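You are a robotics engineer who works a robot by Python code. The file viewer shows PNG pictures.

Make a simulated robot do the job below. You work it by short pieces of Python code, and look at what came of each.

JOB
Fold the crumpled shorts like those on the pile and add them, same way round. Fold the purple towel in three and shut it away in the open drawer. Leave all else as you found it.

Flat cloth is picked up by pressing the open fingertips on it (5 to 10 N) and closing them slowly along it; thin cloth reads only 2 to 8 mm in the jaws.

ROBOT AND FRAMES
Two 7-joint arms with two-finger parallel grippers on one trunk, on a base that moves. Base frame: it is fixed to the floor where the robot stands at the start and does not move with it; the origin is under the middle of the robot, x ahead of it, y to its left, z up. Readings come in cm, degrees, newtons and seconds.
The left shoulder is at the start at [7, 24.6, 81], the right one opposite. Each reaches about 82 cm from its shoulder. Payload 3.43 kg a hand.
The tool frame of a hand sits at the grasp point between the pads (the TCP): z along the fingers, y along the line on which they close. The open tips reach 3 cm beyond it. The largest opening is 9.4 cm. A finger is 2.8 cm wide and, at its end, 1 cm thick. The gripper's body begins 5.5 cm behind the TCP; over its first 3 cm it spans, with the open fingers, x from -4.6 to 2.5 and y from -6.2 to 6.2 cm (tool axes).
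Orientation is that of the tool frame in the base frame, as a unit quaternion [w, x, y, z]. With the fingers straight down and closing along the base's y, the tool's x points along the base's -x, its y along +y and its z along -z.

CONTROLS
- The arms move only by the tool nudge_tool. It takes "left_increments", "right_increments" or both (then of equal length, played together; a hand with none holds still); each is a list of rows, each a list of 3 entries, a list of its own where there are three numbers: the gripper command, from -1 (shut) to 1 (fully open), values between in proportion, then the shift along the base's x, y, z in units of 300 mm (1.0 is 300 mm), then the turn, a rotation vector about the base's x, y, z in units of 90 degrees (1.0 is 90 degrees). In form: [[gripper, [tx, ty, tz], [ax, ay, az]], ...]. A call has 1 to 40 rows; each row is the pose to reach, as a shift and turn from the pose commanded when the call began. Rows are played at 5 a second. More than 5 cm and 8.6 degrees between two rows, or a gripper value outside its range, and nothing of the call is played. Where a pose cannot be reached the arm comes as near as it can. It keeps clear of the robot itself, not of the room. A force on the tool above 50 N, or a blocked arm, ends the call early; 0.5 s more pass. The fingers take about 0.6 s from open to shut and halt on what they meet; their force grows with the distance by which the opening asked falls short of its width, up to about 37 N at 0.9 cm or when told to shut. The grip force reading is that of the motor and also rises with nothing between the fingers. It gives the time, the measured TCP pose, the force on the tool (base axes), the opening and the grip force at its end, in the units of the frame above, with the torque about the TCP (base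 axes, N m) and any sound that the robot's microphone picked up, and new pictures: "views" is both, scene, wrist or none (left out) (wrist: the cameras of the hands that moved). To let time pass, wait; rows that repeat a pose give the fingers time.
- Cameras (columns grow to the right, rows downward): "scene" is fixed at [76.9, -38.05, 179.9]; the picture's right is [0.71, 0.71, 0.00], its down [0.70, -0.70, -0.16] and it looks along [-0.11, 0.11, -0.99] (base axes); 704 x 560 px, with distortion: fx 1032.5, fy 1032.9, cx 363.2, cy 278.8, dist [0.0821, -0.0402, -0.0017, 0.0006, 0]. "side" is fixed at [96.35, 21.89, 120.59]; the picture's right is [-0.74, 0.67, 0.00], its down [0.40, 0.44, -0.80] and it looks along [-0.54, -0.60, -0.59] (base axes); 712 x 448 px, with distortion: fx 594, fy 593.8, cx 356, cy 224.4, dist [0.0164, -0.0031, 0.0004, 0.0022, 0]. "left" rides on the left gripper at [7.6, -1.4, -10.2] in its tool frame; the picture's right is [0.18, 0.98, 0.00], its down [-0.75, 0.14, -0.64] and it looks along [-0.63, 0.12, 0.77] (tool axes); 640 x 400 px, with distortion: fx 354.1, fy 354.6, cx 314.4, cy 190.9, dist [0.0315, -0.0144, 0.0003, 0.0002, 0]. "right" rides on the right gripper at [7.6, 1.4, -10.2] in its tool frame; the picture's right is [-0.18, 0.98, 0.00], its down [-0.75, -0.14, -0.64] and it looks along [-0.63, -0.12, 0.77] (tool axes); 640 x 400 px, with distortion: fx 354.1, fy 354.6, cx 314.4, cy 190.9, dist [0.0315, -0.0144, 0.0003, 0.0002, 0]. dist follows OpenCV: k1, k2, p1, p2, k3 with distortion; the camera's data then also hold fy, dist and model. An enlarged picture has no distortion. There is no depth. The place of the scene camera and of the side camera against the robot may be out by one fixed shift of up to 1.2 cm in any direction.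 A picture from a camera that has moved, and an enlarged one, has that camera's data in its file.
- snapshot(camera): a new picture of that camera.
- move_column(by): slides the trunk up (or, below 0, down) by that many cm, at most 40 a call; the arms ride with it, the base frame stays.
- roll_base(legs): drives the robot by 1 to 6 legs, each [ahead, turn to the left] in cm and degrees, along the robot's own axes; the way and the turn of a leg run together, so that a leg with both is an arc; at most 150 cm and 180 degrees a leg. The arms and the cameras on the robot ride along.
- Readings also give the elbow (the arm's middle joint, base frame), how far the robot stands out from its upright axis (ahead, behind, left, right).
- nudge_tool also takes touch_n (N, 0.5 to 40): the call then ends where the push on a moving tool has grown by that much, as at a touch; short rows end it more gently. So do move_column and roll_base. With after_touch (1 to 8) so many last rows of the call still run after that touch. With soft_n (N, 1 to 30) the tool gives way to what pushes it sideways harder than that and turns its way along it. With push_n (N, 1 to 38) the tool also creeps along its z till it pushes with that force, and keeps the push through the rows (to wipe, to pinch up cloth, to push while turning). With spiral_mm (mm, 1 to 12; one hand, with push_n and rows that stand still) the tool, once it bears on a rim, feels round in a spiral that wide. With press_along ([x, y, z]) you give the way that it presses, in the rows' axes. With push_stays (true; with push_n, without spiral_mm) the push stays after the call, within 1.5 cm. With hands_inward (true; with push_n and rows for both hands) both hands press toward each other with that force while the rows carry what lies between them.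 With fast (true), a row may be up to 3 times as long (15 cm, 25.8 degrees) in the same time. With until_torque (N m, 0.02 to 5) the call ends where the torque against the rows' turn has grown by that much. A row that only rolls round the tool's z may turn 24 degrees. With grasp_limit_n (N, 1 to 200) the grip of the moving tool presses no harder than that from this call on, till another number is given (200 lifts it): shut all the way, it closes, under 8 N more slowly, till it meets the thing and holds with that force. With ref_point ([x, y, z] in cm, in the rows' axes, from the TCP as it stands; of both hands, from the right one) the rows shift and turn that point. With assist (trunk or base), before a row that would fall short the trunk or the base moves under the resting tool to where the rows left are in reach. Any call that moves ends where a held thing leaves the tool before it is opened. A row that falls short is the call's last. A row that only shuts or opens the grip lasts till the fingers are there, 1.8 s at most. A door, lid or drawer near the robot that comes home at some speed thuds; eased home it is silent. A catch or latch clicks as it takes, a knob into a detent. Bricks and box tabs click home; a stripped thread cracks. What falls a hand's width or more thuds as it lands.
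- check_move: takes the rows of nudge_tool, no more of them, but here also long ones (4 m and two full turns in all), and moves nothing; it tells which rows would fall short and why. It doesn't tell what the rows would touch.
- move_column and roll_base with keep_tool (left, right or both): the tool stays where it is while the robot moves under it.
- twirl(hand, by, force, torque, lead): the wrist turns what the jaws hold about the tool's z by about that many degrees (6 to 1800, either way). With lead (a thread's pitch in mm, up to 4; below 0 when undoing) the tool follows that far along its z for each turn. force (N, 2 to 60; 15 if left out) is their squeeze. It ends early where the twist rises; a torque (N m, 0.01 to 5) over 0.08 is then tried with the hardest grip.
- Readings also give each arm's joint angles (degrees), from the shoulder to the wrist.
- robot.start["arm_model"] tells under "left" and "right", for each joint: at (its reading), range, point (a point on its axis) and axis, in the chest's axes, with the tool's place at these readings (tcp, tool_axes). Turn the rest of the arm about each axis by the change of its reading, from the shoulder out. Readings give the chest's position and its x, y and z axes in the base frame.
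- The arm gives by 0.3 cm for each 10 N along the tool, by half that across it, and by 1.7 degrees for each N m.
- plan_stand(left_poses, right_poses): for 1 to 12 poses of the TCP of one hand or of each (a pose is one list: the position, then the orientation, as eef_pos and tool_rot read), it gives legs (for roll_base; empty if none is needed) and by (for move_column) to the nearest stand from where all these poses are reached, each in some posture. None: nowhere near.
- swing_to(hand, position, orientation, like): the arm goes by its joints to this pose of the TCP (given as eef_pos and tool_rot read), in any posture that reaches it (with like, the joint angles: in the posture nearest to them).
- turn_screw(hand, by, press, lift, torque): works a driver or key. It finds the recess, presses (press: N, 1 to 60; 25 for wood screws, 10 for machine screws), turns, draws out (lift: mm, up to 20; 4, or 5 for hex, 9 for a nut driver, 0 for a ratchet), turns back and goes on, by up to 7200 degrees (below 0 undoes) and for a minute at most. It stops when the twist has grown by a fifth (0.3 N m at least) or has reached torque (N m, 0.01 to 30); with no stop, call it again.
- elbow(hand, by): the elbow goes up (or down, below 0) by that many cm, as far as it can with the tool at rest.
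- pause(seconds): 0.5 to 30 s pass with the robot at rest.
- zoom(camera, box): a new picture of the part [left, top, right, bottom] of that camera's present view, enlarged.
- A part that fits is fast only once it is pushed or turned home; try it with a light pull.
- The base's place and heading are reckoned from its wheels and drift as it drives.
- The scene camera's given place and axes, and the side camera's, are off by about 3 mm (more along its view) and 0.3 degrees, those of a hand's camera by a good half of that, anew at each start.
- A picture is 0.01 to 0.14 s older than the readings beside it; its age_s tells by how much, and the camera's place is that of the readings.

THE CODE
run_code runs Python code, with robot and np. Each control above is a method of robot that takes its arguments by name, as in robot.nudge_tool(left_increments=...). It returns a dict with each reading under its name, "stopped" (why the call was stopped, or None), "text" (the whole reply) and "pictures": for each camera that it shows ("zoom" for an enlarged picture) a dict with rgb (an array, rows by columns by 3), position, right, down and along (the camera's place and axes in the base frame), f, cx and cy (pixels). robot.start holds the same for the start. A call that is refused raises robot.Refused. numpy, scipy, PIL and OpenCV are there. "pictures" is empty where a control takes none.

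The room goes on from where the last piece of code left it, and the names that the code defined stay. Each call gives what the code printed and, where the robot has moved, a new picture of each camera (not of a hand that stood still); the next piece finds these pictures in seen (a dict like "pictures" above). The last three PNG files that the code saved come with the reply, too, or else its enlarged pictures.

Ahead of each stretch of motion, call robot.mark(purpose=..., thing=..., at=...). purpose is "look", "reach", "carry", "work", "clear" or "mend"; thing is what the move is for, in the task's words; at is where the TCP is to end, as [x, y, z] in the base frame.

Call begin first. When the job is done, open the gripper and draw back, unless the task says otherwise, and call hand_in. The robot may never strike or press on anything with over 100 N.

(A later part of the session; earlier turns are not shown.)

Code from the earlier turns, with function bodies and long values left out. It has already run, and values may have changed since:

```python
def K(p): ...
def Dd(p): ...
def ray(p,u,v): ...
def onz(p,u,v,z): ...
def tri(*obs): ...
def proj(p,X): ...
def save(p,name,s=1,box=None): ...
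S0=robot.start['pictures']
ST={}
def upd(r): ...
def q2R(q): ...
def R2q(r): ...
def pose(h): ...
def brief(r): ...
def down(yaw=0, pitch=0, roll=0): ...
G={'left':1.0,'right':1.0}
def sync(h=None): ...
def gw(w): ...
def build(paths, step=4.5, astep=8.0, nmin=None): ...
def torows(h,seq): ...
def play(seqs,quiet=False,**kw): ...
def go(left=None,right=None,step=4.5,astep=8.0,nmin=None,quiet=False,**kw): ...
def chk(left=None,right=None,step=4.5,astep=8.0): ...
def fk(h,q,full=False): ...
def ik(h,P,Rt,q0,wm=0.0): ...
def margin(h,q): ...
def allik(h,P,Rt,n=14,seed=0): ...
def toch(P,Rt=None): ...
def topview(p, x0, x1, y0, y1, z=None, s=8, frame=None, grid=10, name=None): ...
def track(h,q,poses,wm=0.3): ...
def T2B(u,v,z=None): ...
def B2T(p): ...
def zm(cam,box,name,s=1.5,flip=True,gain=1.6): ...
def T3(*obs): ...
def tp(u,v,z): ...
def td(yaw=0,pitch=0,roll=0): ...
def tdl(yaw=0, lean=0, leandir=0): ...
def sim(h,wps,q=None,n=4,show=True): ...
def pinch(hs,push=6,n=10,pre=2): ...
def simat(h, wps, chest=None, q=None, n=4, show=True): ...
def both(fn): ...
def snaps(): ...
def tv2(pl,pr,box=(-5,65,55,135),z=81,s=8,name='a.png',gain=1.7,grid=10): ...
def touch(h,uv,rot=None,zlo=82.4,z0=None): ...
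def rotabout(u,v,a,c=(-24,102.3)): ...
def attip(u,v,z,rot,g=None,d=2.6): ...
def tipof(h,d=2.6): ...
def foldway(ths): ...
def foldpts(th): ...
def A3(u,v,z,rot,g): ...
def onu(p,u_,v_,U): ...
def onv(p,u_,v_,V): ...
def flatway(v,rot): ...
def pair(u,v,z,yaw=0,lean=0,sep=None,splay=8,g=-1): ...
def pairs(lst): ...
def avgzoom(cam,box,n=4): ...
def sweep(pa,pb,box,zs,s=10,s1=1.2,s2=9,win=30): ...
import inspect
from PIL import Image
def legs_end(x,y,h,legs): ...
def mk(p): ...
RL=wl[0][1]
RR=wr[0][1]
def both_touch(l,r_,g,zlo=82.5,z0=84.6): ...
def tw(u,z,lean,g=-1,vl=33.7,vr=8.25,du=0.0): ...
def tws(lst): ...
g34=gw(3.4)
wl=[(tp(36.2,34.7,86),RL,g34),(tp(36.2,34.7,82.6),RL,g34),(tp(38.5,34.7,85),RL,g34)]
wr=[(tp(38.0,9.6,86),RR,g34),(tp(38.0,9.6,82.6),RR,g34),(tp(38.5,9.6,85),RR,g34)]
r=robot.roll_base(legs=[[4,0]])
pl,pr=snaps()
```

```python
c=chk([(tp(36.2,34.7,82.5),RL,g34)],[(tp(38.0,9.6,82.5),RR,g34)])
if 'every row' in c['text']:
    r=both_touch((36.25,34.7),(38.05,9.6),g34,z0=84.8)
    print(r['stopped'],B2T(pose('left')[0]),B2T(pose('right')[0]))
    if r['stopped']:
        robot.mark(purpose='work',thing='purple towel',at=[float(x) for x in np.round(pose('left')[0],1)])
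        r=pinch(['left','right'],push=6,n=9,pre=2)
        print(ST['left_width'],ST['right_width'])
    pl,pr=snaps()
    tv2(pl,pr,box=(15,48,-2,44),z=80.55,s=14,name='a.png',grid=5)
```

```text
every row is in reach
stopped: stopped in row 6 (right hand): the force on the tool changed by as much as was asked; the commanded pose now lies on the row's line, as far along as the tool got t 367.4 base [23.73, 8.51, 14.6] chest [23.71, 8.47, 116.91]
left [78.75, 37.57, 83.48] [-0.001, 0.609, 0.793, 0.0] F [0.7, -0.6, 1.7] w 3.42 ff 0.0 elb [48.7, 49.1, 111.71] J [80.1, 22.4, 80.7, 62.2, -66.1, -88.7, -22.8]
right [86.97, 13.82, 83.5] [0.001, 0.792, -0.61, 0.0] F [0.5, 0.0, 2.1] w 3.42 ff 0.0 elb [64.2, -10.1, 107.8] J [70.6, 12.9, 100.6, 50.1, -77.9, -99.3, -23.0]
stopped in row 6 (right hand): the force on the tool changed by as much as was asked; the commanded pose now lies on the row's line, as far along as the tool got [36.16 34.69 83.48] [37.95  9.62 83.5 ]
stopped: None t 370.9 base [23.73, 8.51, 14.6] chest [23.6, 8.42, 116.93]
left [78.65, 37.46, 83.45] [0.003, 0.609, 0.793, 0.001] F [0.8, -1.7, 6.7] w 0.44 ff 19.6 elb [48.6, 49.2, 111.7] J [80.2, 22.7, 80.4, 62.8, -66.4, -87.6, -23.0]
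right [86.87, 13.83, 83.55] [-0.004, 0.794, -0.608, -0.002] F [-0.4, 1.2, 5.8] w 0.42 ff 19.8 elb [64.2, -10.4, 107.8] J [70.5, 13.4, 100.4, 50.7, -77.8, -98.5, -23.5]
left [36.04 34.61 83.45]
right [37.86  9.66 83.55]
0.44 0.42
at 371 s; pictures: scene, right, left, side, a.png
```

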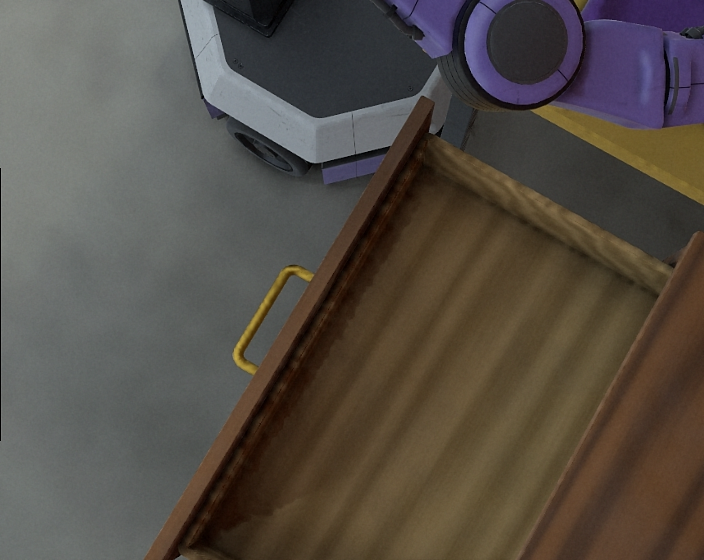

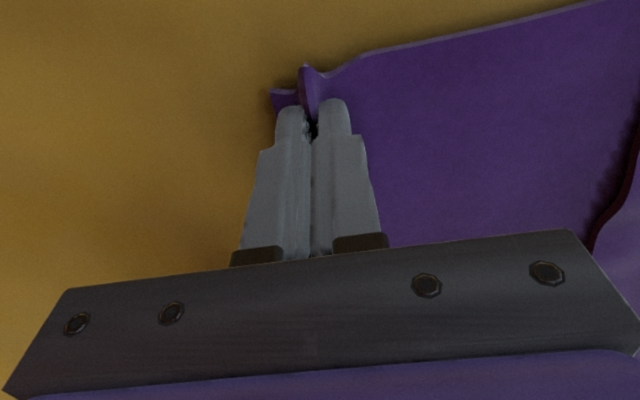

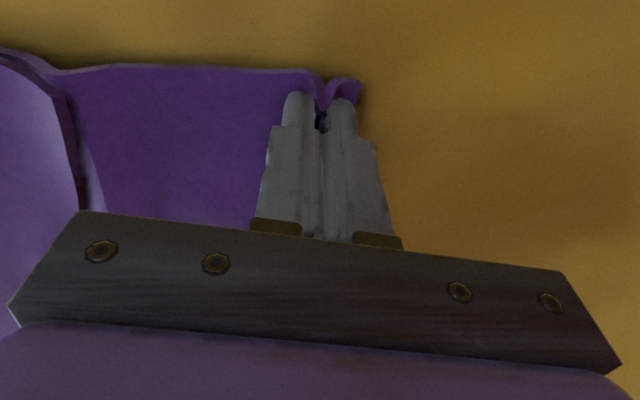

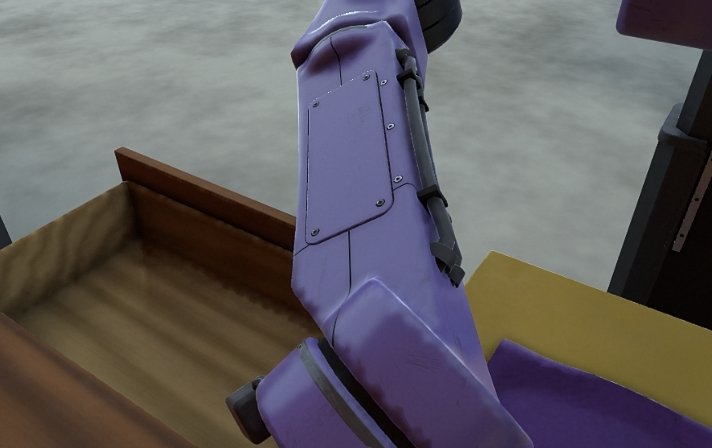

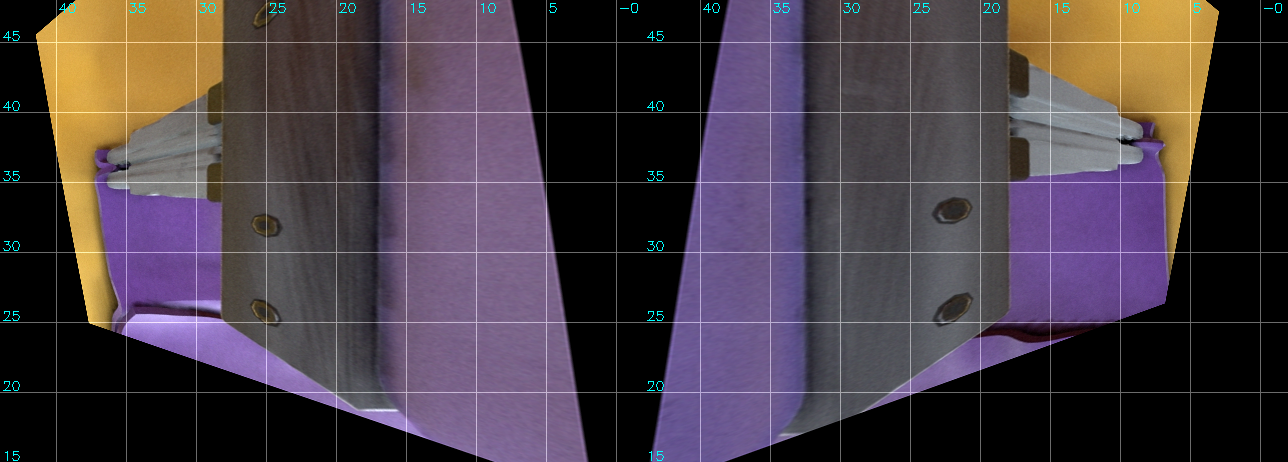

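```python
kw=dict(vl=34.5,vr=9.5)
wl,wr=tws([dict(u=37.8,z=82.4,lean=0,**kw),dict(u=36.6,z=85.6,lean=0,**kw),dict(u=33,z=88.8,lean=0,vl=34.3,vr=9.3),dict(u=27.5,z=90.2,lean=0,vl=34.1,vr=9.1)])
c=chk(wl,wr)
if 'every row' in c['text']:
    robot.mark(purpose='work',thing='purple towel',at=[float(x) for x in np.round(wl[-1][0],1)])
    r=go(wl,wr,step=1.5,astep=6)
    pl,pr=snaps()
    tv2(pl,pr,box=(0,40,-2,44),z=81,s=14,name='a.png',grid=5)
```

```text
every row is in reach
stopped: None t 374.1 base [23.73, 8.51, 14.6] chest [23.8, 8.5, 116.93]
left [70.65, 34.87, 92.81] [-0.001, 0.61, 0.792, 0.001] F [0.4, -1.6, -0.6] w 0.44 ff 19.7 elb [44.4, 55.1, 117.5] J [92.5, 37.2, 78.8, 95.1, -59.7, -96.3, -3.1]
right [77.15, 10.59, 92.84] [0.003, 0.793, -0.609, 0.002] F [0.1, 2.1, 0.2] w 0.42 ff 19.9 elb [64.6, -20.4, 111.7] J [77.3, 33.7, 97.9, 92.9, -64.0, -112.0, 4.5]
at 374 s; pictures: scene, right, left, side, a.png
```

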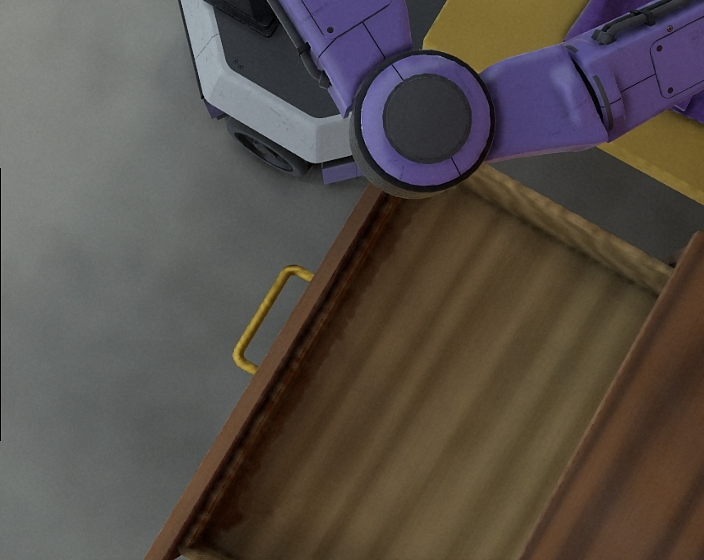

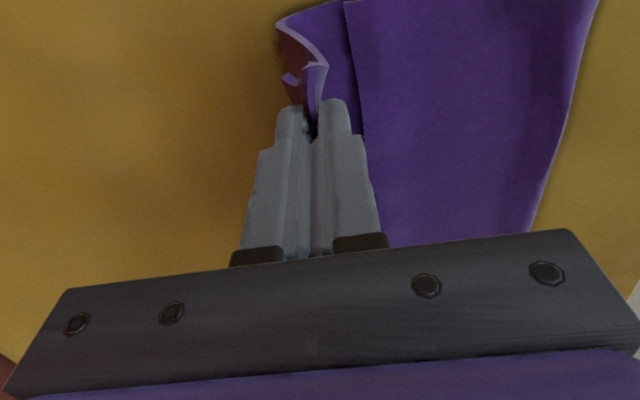

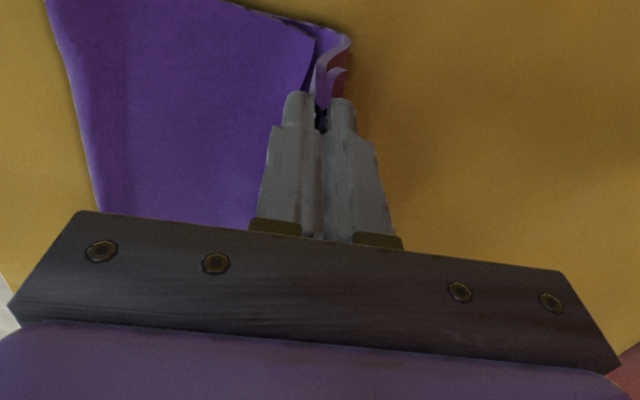

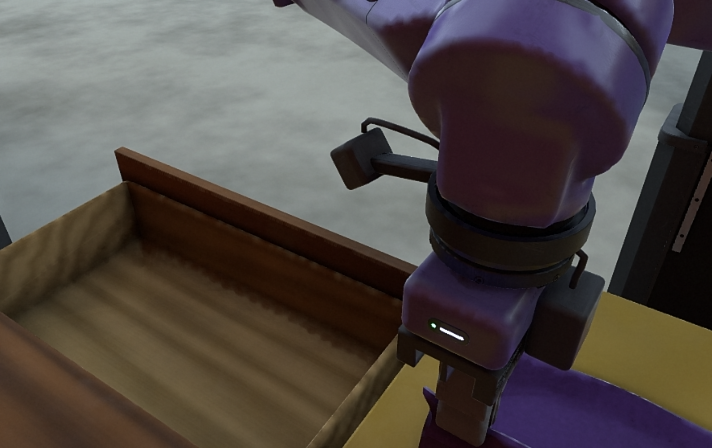

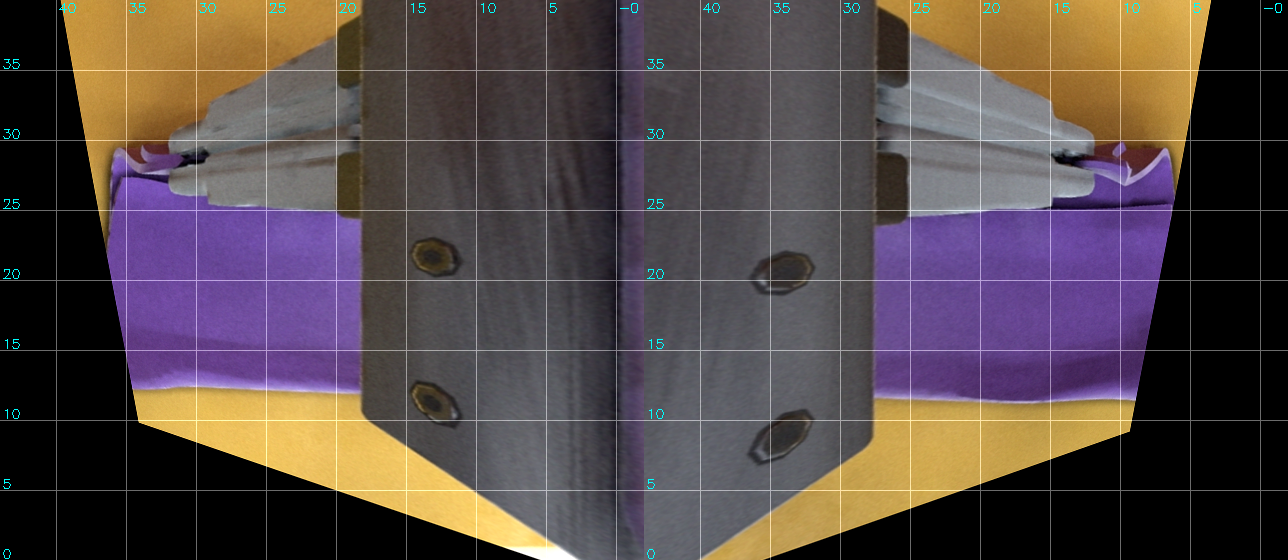

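```python
kw=dict(vl=33.9,vr=8.9)
wl,wr=tws([dict(u=23.2,z=89,lean=2,du=0.5,**kw),dict(u=19.7,z=86.3,lean=4,du=1.0,**kw),dict(u=17.6,z=83.2,lean=4,du=1.4,**kw)])
c=chk(wl,wr)
if 'every row' in c['text']:
    robot.mark(purpose='work',thing='purple towel',at=[float(x) for x in np.round(wl[-1][0],1)])
    r=go(wl,wr,step=1.5,astep=6)
    pl,pr=snaps()
    tv2(pl,pr,box=(0,40,-2,44),z=81.3,s=14,name='a.png',grid=5)
    print(tipof('left',3),tipof('right',3))
```

```text
every row is in reach
stopped: None t 376.8 base [23.73, 8.51, 14.6] chest [23.76, 8.49, 116.97]
left [61.6, 32.24, 85.85] [0.018, 0.608, 0.793, 0.025] F [0.4, -2.1, 0.3] w 0.44 ff 19.7 elb [41.4, 57.6, 115.0] J [87.3, 44.8, 72.2, 116.2, -79.5, -86.0, 9.9]
right [66.73, 7.61, 85.85] [-0.023, 0.791, -0.611, 0.023] F [-0.5, 1.2, 0.7] w 0.42 ff 19.2 elb [61.7, -25.7, 108.2] J [66.9, 44.3, 93.0, 117.5, -82.1, -103.2, 16.1]
[18.4  33.99 82.86] [16.99  8.84 82.86]
at 377 s; pictures: scene, right, left, side, a.png
```

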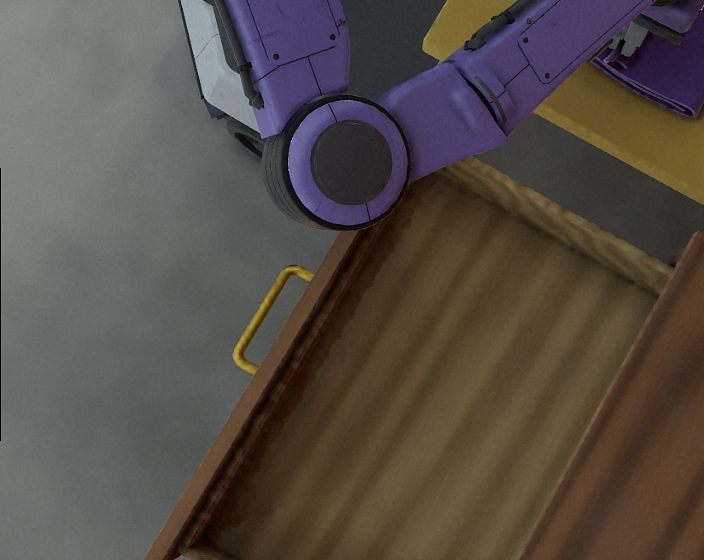

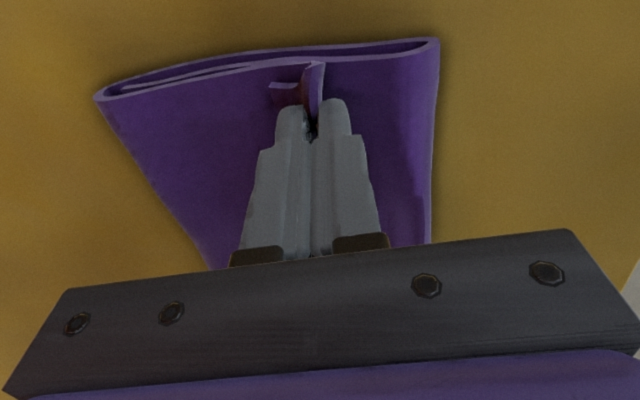

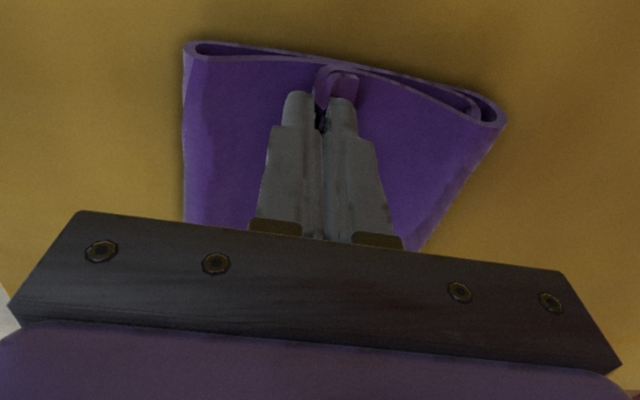

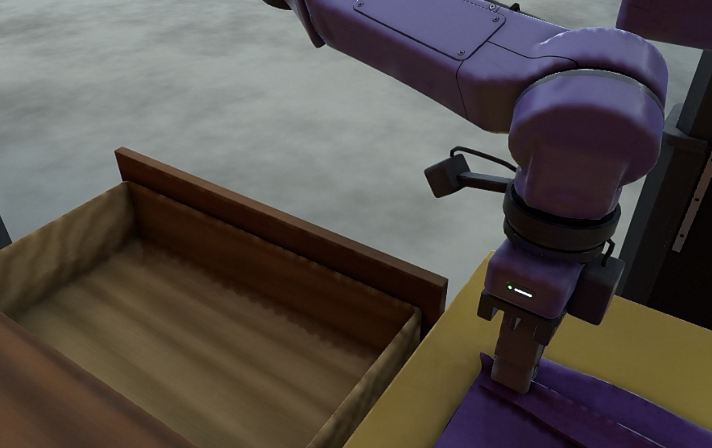

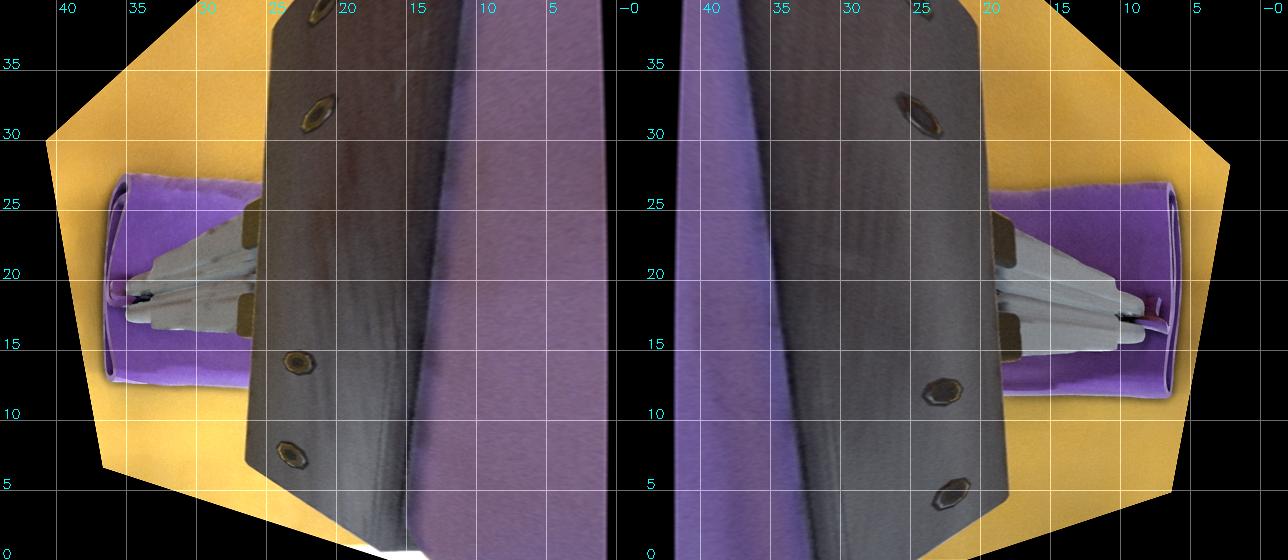

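```python
kw=dict(vl=33.9,vr=8.9,du=1.3); g5=gw(5)
wl,wr=tws([dict(u=17.0,z=83.2,lean=0,g=gw(1.8),**kw),dict(u=16.0,z=83.2,lean=-5,g=gw(3.5),**kw),dict(u=14.8,z=83.2,lean=-10,g=g5,**kw),dict(u=10.2,z=83.2,lean=-10,g=g5,**kw),dict(u=9.6,z=85,lean=-8,g=g5,**kw),dict(u=13.5,z=88,lean=-2,g=g5,**kw)])
c=chk(wl,wr)
if 'every row' in c['text']:
    robot.mark(purpose='work',thing='purple towel',at=[float(x) for x in np.round(wl[3][0],1)])
    r=go(wl,wr,step=1.3,astep=6)
    pl,pr=snaps()
    tv2(pl,pr,box=(0,40,-2,44),z=81.3,s=14,name='a.png',grid=5)
```

```text
every row is in reach
stopped: None t 380.5 base [23.72, 8.51, 14.6] chest [23.76, 8.48, 116.98]
left [57.86, 31.25, 90.66] [-0.013, 0.608, 0.794, -0.014] F [-0.1, 0.0, -0.6] w 4.96 ff 0.1 elb [40.2, 58.4, 117.2] J [92.8, 47.8, 74.1, 123.2, -66.0, -93.4, 13.7]
right [63.09, 6.61, 90.69] [0.018, 0.792, -0.611, -0.011] F [-0.6, -0.1, 0.3] w 4.96 ff 0.1 elb [62.1, -26.6, 111.0] J [73.7, 46.6, 93.2, 124.1, -66.7, -109.3, 22.4]
at 380 s; pictures: scene, right, left, side, a.png
```

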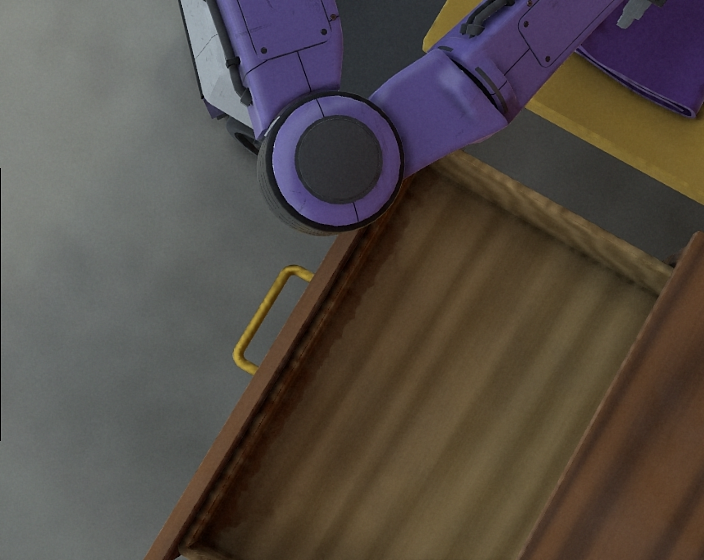

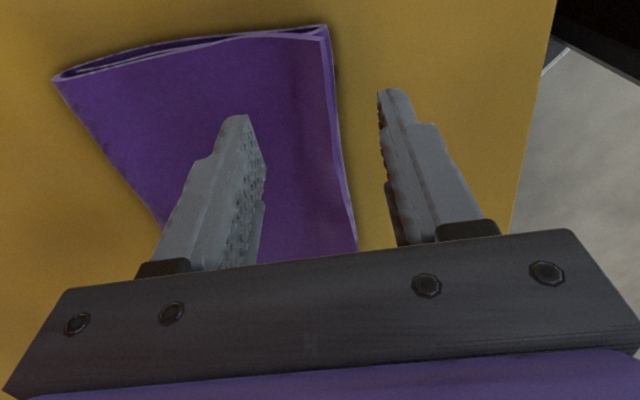

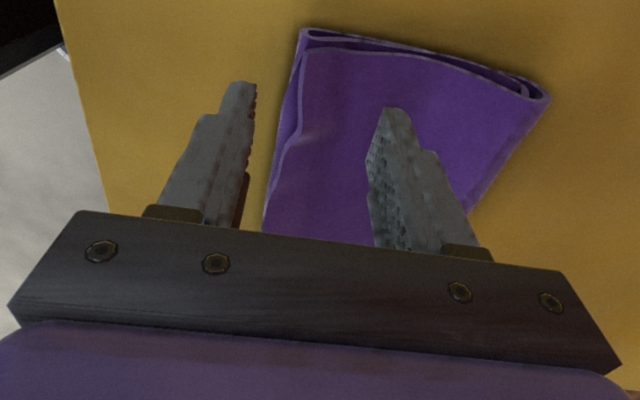

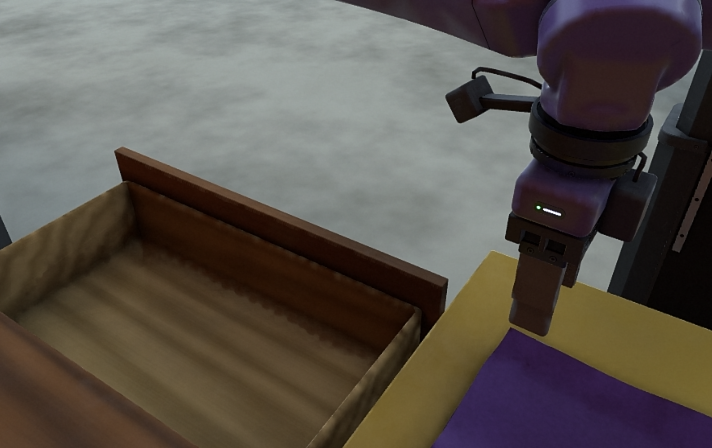

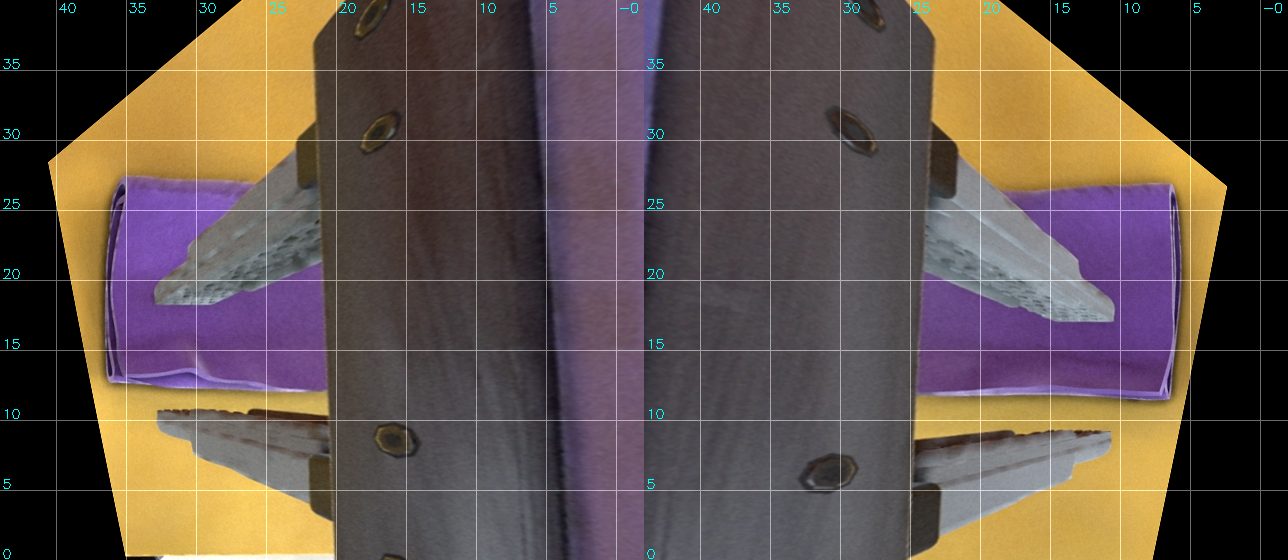

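```python
print(type(S0), list(S0.keys()) if isinstance(S0,dict) else '')
P0=robot.start['pictures']
ims=[]
for k in ('left','right'):
    if k in P0:
        ims.append(np.clip(P0[k]['rgb'].astype(float)*1.6,0,255).astype(np.uint8)); print(k,B2T(np.array(P0[k]['position'])),P0[k]['along'])
if ims: Image.fromarray(np.hstack(ims)).save('s0.png')
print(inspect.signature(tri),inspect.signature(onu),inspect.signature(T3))
scp=P0['scene']; sdp=P0['side']
# cabinet top edge: scan heights
for z in (78,79,80,81,82,83):
    a=[B2T(onz(scp,*px,z))[:2] for px in [(697,233),(520,560)]]; b=[B2T(onz(sdp,*px,z))[:2] for px in [(0,315),(190,447)]]
    print(z,np.round(a,1).tolist(),np.round(b,1).tolist())
for z in (68,69,70,71,72):
    print(z,[np.round(B2T(onz(scp,*px,z))[:2],1).tolist() for px in [(291,270),(238,358),(312,277),(257,372)]])
print('front top',[np.round(B2T(onz(scp,*px,76.6))[:2],1).tolist() for px in [(422,97),(434,103),(147,556)]],[np.round(B2T(onz(sdp,*px,76.6))[:2],1).tolist() for px in [(121,148),(115,152),(448,279),(443,285)]])
# towel corner now in fixed cameras
s1=robot.snapshot(camera='scene')['pictures']['scene']; s2=robot.snapshot(camera='side')['pictures']['side']
print('towel',B2T(onz(s1,697,117,81)),B2T(onz(s2,511,329,81.5)),'table corner',B2T(onz(s2,492,251,80.2)))
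```

```text
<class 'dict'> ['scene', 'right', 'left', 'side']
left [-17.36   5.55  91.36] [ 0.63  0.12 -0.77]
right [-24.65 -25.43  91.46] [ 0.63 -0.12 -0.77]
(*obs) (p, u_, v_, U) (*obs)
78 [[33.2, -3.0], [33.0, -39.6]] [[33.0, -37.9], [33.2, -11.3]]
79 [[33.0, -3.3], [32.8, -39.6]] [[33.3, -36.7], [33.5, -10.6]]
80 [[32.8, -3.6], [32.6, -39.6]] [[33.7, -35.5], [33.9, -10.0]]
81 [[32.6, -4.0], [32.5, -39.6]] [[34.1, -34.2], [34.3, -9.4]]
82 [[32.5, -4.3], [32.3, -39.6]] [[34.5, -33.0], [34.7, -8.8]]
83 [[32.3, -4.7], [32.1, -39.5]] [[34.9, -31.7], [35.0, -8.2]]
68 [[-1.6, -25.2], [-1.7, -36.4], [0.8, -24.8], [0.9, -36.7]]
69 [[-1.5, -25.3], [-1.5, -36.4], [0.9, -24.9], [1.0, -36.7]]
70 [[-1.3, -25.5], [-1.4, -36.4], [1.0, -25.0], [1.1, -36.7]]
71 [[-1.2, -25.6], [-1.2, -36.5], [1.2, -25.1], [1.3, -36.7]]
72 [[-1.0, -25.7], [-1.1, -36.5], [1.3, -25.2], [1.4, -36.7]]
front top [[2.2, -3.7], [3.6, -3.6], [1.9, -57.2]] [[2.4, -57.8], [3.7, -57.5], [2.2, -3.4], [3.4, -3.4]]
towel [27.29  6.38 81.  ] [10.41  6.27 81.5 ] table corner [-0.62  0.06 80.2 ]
at 380 s; pictures: s0.png
```

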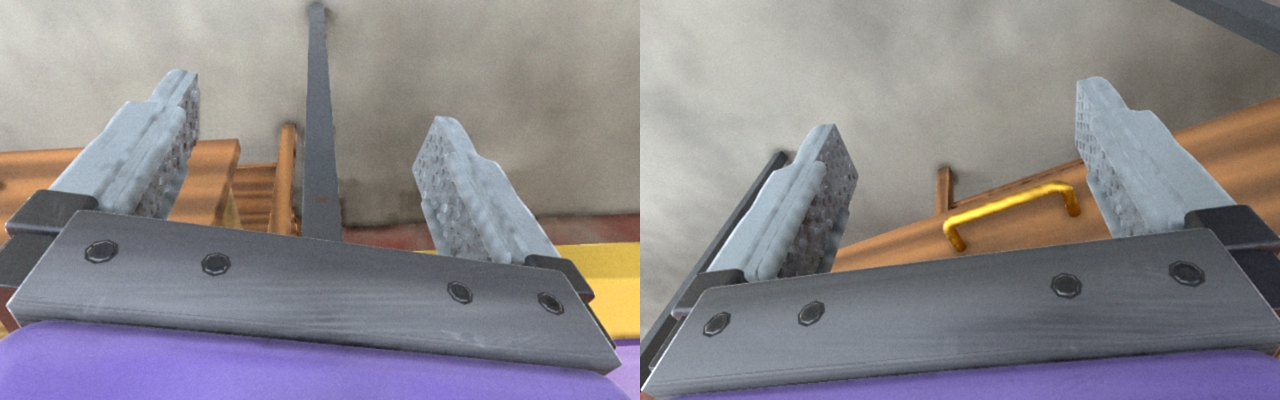

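```python
pr0=P0['right']
try:
    print(T3((scp,238,358),(pr0,308,222)),T3((scp,291,270),(pr0,426,187)))
except Exception as e:
    print(e); print(T3((scp,(238,358)),(pr0,(308,222))))
print('dark leg foot',B2T(onz(pr0,145,155,0)),'side',B2T(onz(sdp,5,245,0)), B2T(onz(sdp,0,215,40)))
print('cab leg foot',B2T(onz(pr0,305,168,0)))
print('tbl leg foot',B2T(onz(P0['left'],316,8,0)))
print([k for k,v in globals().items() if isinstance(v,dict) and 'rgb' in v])
import glob; print(sorted(glob.glob('*.png')))
```

```text
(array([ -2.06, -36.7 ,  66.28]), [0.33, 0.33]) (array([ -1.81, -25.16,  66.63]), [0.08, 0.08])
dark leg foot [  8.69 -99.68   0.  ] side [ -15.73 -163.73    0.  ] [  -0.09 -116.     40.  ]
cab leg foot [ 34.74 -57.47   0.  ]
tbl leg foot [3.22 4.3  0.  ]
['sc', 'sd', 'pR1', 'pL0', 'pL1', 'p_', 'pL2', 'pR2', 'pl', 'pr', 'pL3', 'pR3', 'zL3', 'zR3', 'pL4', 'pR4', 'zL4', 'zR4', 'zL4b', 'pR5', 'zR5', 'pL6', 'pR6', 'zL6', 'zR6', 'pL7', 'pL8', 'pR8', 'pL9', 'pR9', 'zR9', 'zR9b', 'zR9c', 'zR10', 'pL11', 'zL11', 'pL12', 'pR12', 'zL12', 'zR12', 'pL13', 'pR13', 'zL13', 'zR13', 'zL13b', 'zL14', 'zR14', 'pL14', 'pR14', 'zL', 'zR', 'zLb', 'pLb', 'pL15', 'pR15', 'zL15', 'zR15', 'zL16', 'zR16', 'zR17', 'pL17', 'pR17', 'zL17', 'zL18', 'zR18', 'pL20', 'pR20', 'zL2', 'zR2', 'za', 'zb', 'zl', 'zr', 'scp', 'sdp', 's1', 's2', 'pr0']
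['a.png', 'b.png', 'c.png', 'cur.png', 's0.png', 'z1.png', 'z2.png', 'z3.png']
at 380 s; pictures: none, as the robot has not moved
```

```python
g46=gw(4.6)
robot.mark(purpose='reach',thing='purple towel',at=[float(x) for x in np.round(tp(16.5,33.0,84),1)])
r=both_touch((16.5,33.0),(15.6,9.2),g46,zlo=83.0,z0=85.8)
print(r['stopped'],B2T(pose('left')[0]),B2T(pose('right')[0]))
if r['stopped']:
    robot.mark(purpose='work',thing='purple towel',at=[float(x) for x in np.round(pose('left')[0],1)])
    r=pinch(['left','right'],push=6,n=10,pre=2)
    print(ST['left_width'],ST['right_width'])
zm('left',[230,20,430,145],'z1.png',s=1.4,flip=False,gain=2.6)
zm('right',[200,20,400,145],'z2.png',s=1.4,flip=False,gain=2.6)
```

```text
stopped: stopped in row 5 (left hand): the force on the tool changed by as much as was asked; the commanded pose now lies on the row's line, as far along as the tool got t 383.4 base [23.73, 8.51, 14.6] chest [23.73, 8.47, 116.92]
left [60.25, 30.91, 84.28] [-0.002, 0.608, 0.794, -0.001] F [0.0, 0.0, 3.0] w 4.56 ff 0.1 elb [42.2, 56.9, 114.3] J [86.0, 42.6, 71.0, 115.1, -77.4, -85.4, 10.2]
right [65.55, 7.61, 84.34] [0.003, 0.792, -0.61, 0.004] F [-0.4, -0.1, 2.3] w 4.56 ff 0.0 elb [61.7, -25.3, 107.7] J [66.3, 43.2, 91.5, 115.9, -80.3, -102.5, 15.4]
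stopped in row 5 (left hand): the force on the tool changed by as much as was asked; the commanded pose now lies on the row's line, as far along as the tool got [16.57 33.05 84.28] [15.66  9.17 84.34]
stopped: None t 392.2 base [23.72, 8.51, 14.6] chest [23.62, 8.45, 116.93]
left [60.21, 30.89, 84.06] [-0.002, 0.61, 0.792, -0.002] F [-1.0, -1.2, 6.6] w 0.52 ff 19.4 elb [42.3, 56.8, 114.4] J [86.1, 42.3, 70.4, 114.7, -77.5, -84.7, 9.5]
right [65.49, 7.59, 84.1] [0.003, 0.793, -0.609, 0.002] F [-1.3, 1.0, 5.7] w 0.88 ff 19.3 elb [61.8, -25.3, 107.8] J [66.5, 43.2, 90.9, 115.6, -80.5, -101.6, 14.7]
left [16.52 33.04 84.06]
right [15.59  9.17 84.1 ]
0.52 0.88
at 392 s; pictures: scene, right, left, side, z1.png, z2.png
```

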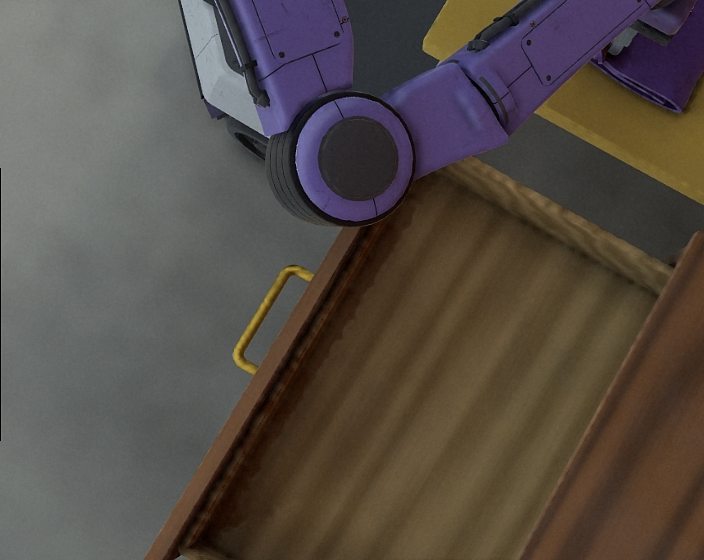

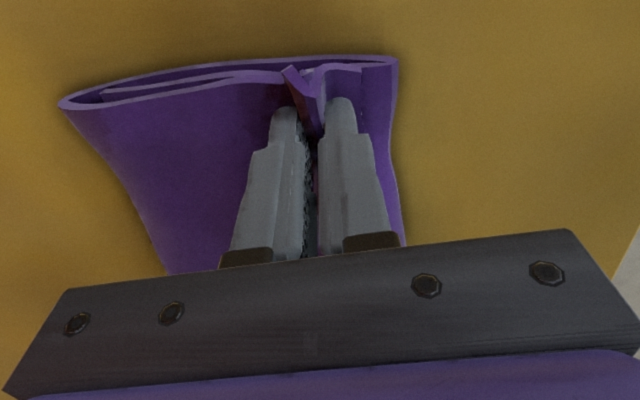

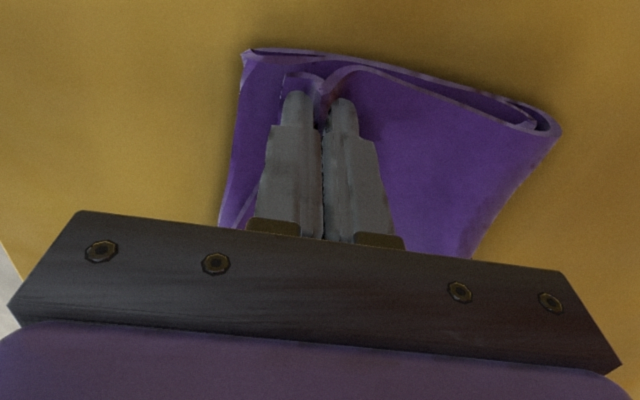

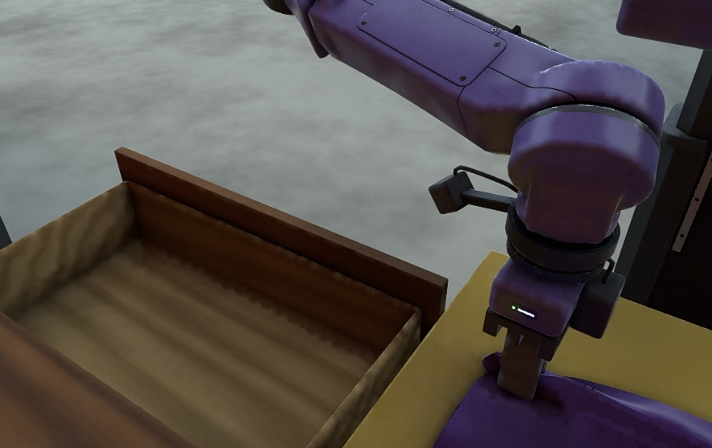

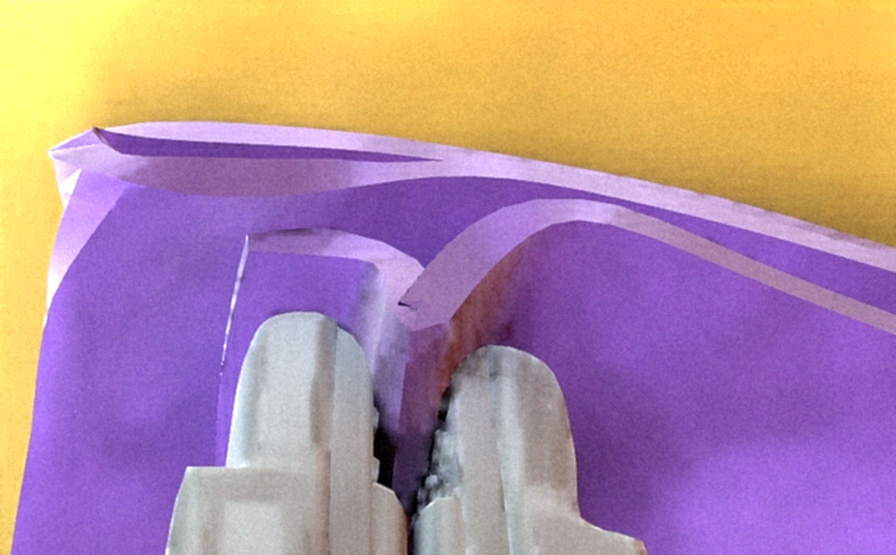

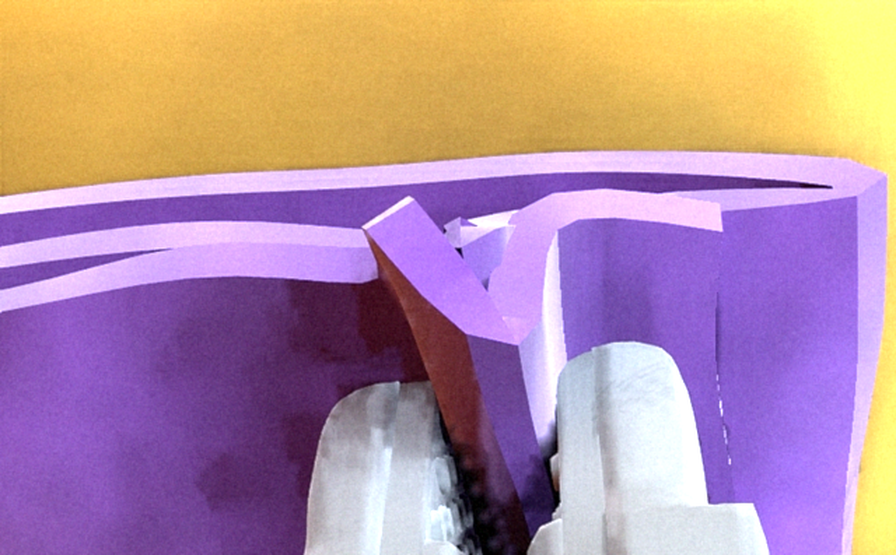

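```python
pl,pr=snaps()
tv2(pl,pr,box=(0,35,-2,44),z=81.0,s=14,name='a.png',grid=5)
for n_,p_,pxs in [('L',pl,[(241,51),(560,131),(536,124),(220,222)]),('R',pr,[(399,60),(58,104),(104,90),(405,240)])]:
    print(n_,[np.round(B2T(onz(p_,*px,80.9))[:2],1).tolist() for px in pxs])
print(ST['left_width'],ST['right_width'],tipof('left',3),tipof('right',3))
```

```text
L [[13.2, 35.8], [26.7, 34.9], [25.5, 35.0], [12.5, 26.7]]
R [[11.9, 6.9], [25.6, 6.2], [23.4, 6.0], [11.9, 17.0]]
0.52 0.88 [16.51 33.04 81.06] [15.59  9.15 81.1 ]
at 392 s; pictures: a.png
```

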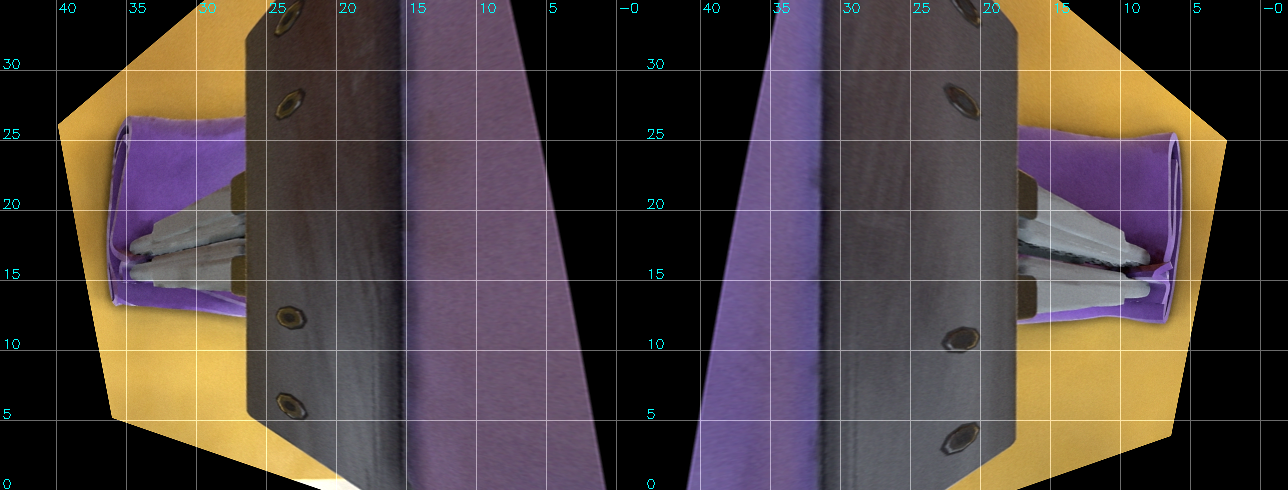

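```python
robot.mark(purpose='mend',thing='purple towel',at=[float(x) for x in np.round(pose('left')[0],1)])
Z=[0,0,0]
gs=[float(gw(w)) for w in np.linspace(1.2,4.9,9)]+[float(gw(4.9))]
rows=[[g,Z,Z] for g in gs]
r=robot.nudge_tool(left_increments=rows,right_increments=rows,push_n=4.5); upd(r); brief(r); sync()
G['left']=G['right']=gs[-1]
pl,pr=snaps()
tv2(pl,pr,box=(0,35,-2,44),z=81.0,s=14,name='a.png',grid=5)
zm('left',[220,20,580,200],'z1.png',s=1.6,flip=False,gain=2.6)
zm('right',[50,20,430,200],'z2.png',s=1.6,flip=False,gain=2.6)
```

```text
stopped: None t 395.2 base [23.72, 8.51, 14.6] chest [23.67, 8.45, 116.93]
left [60.25, 30.89, 84.18] [-0.001, 0.609, 0.793, 0.0] F [0.5, 0.2, 4.8] w 4.8 ff 0.0 elb [42.3, 56.8, 114.6] J [86.6, 42.3, 70.1, 114.9, -77.5, -84.6, 9.8]
right [65.51, 7.57, 84.1] [0.002, 0.792, -0.611, 0.004] F [-1.3, -0.2, 4.2] w 4.88 ff 0.2 elb [61.8, -25.3, 107.9] J [66.9, 43.2, 90.5, 115.8, -80.7, -101.4, 15.1]
at 395 s; pictures: scene, right, left, side, a.png, z1.png, z2.png
```

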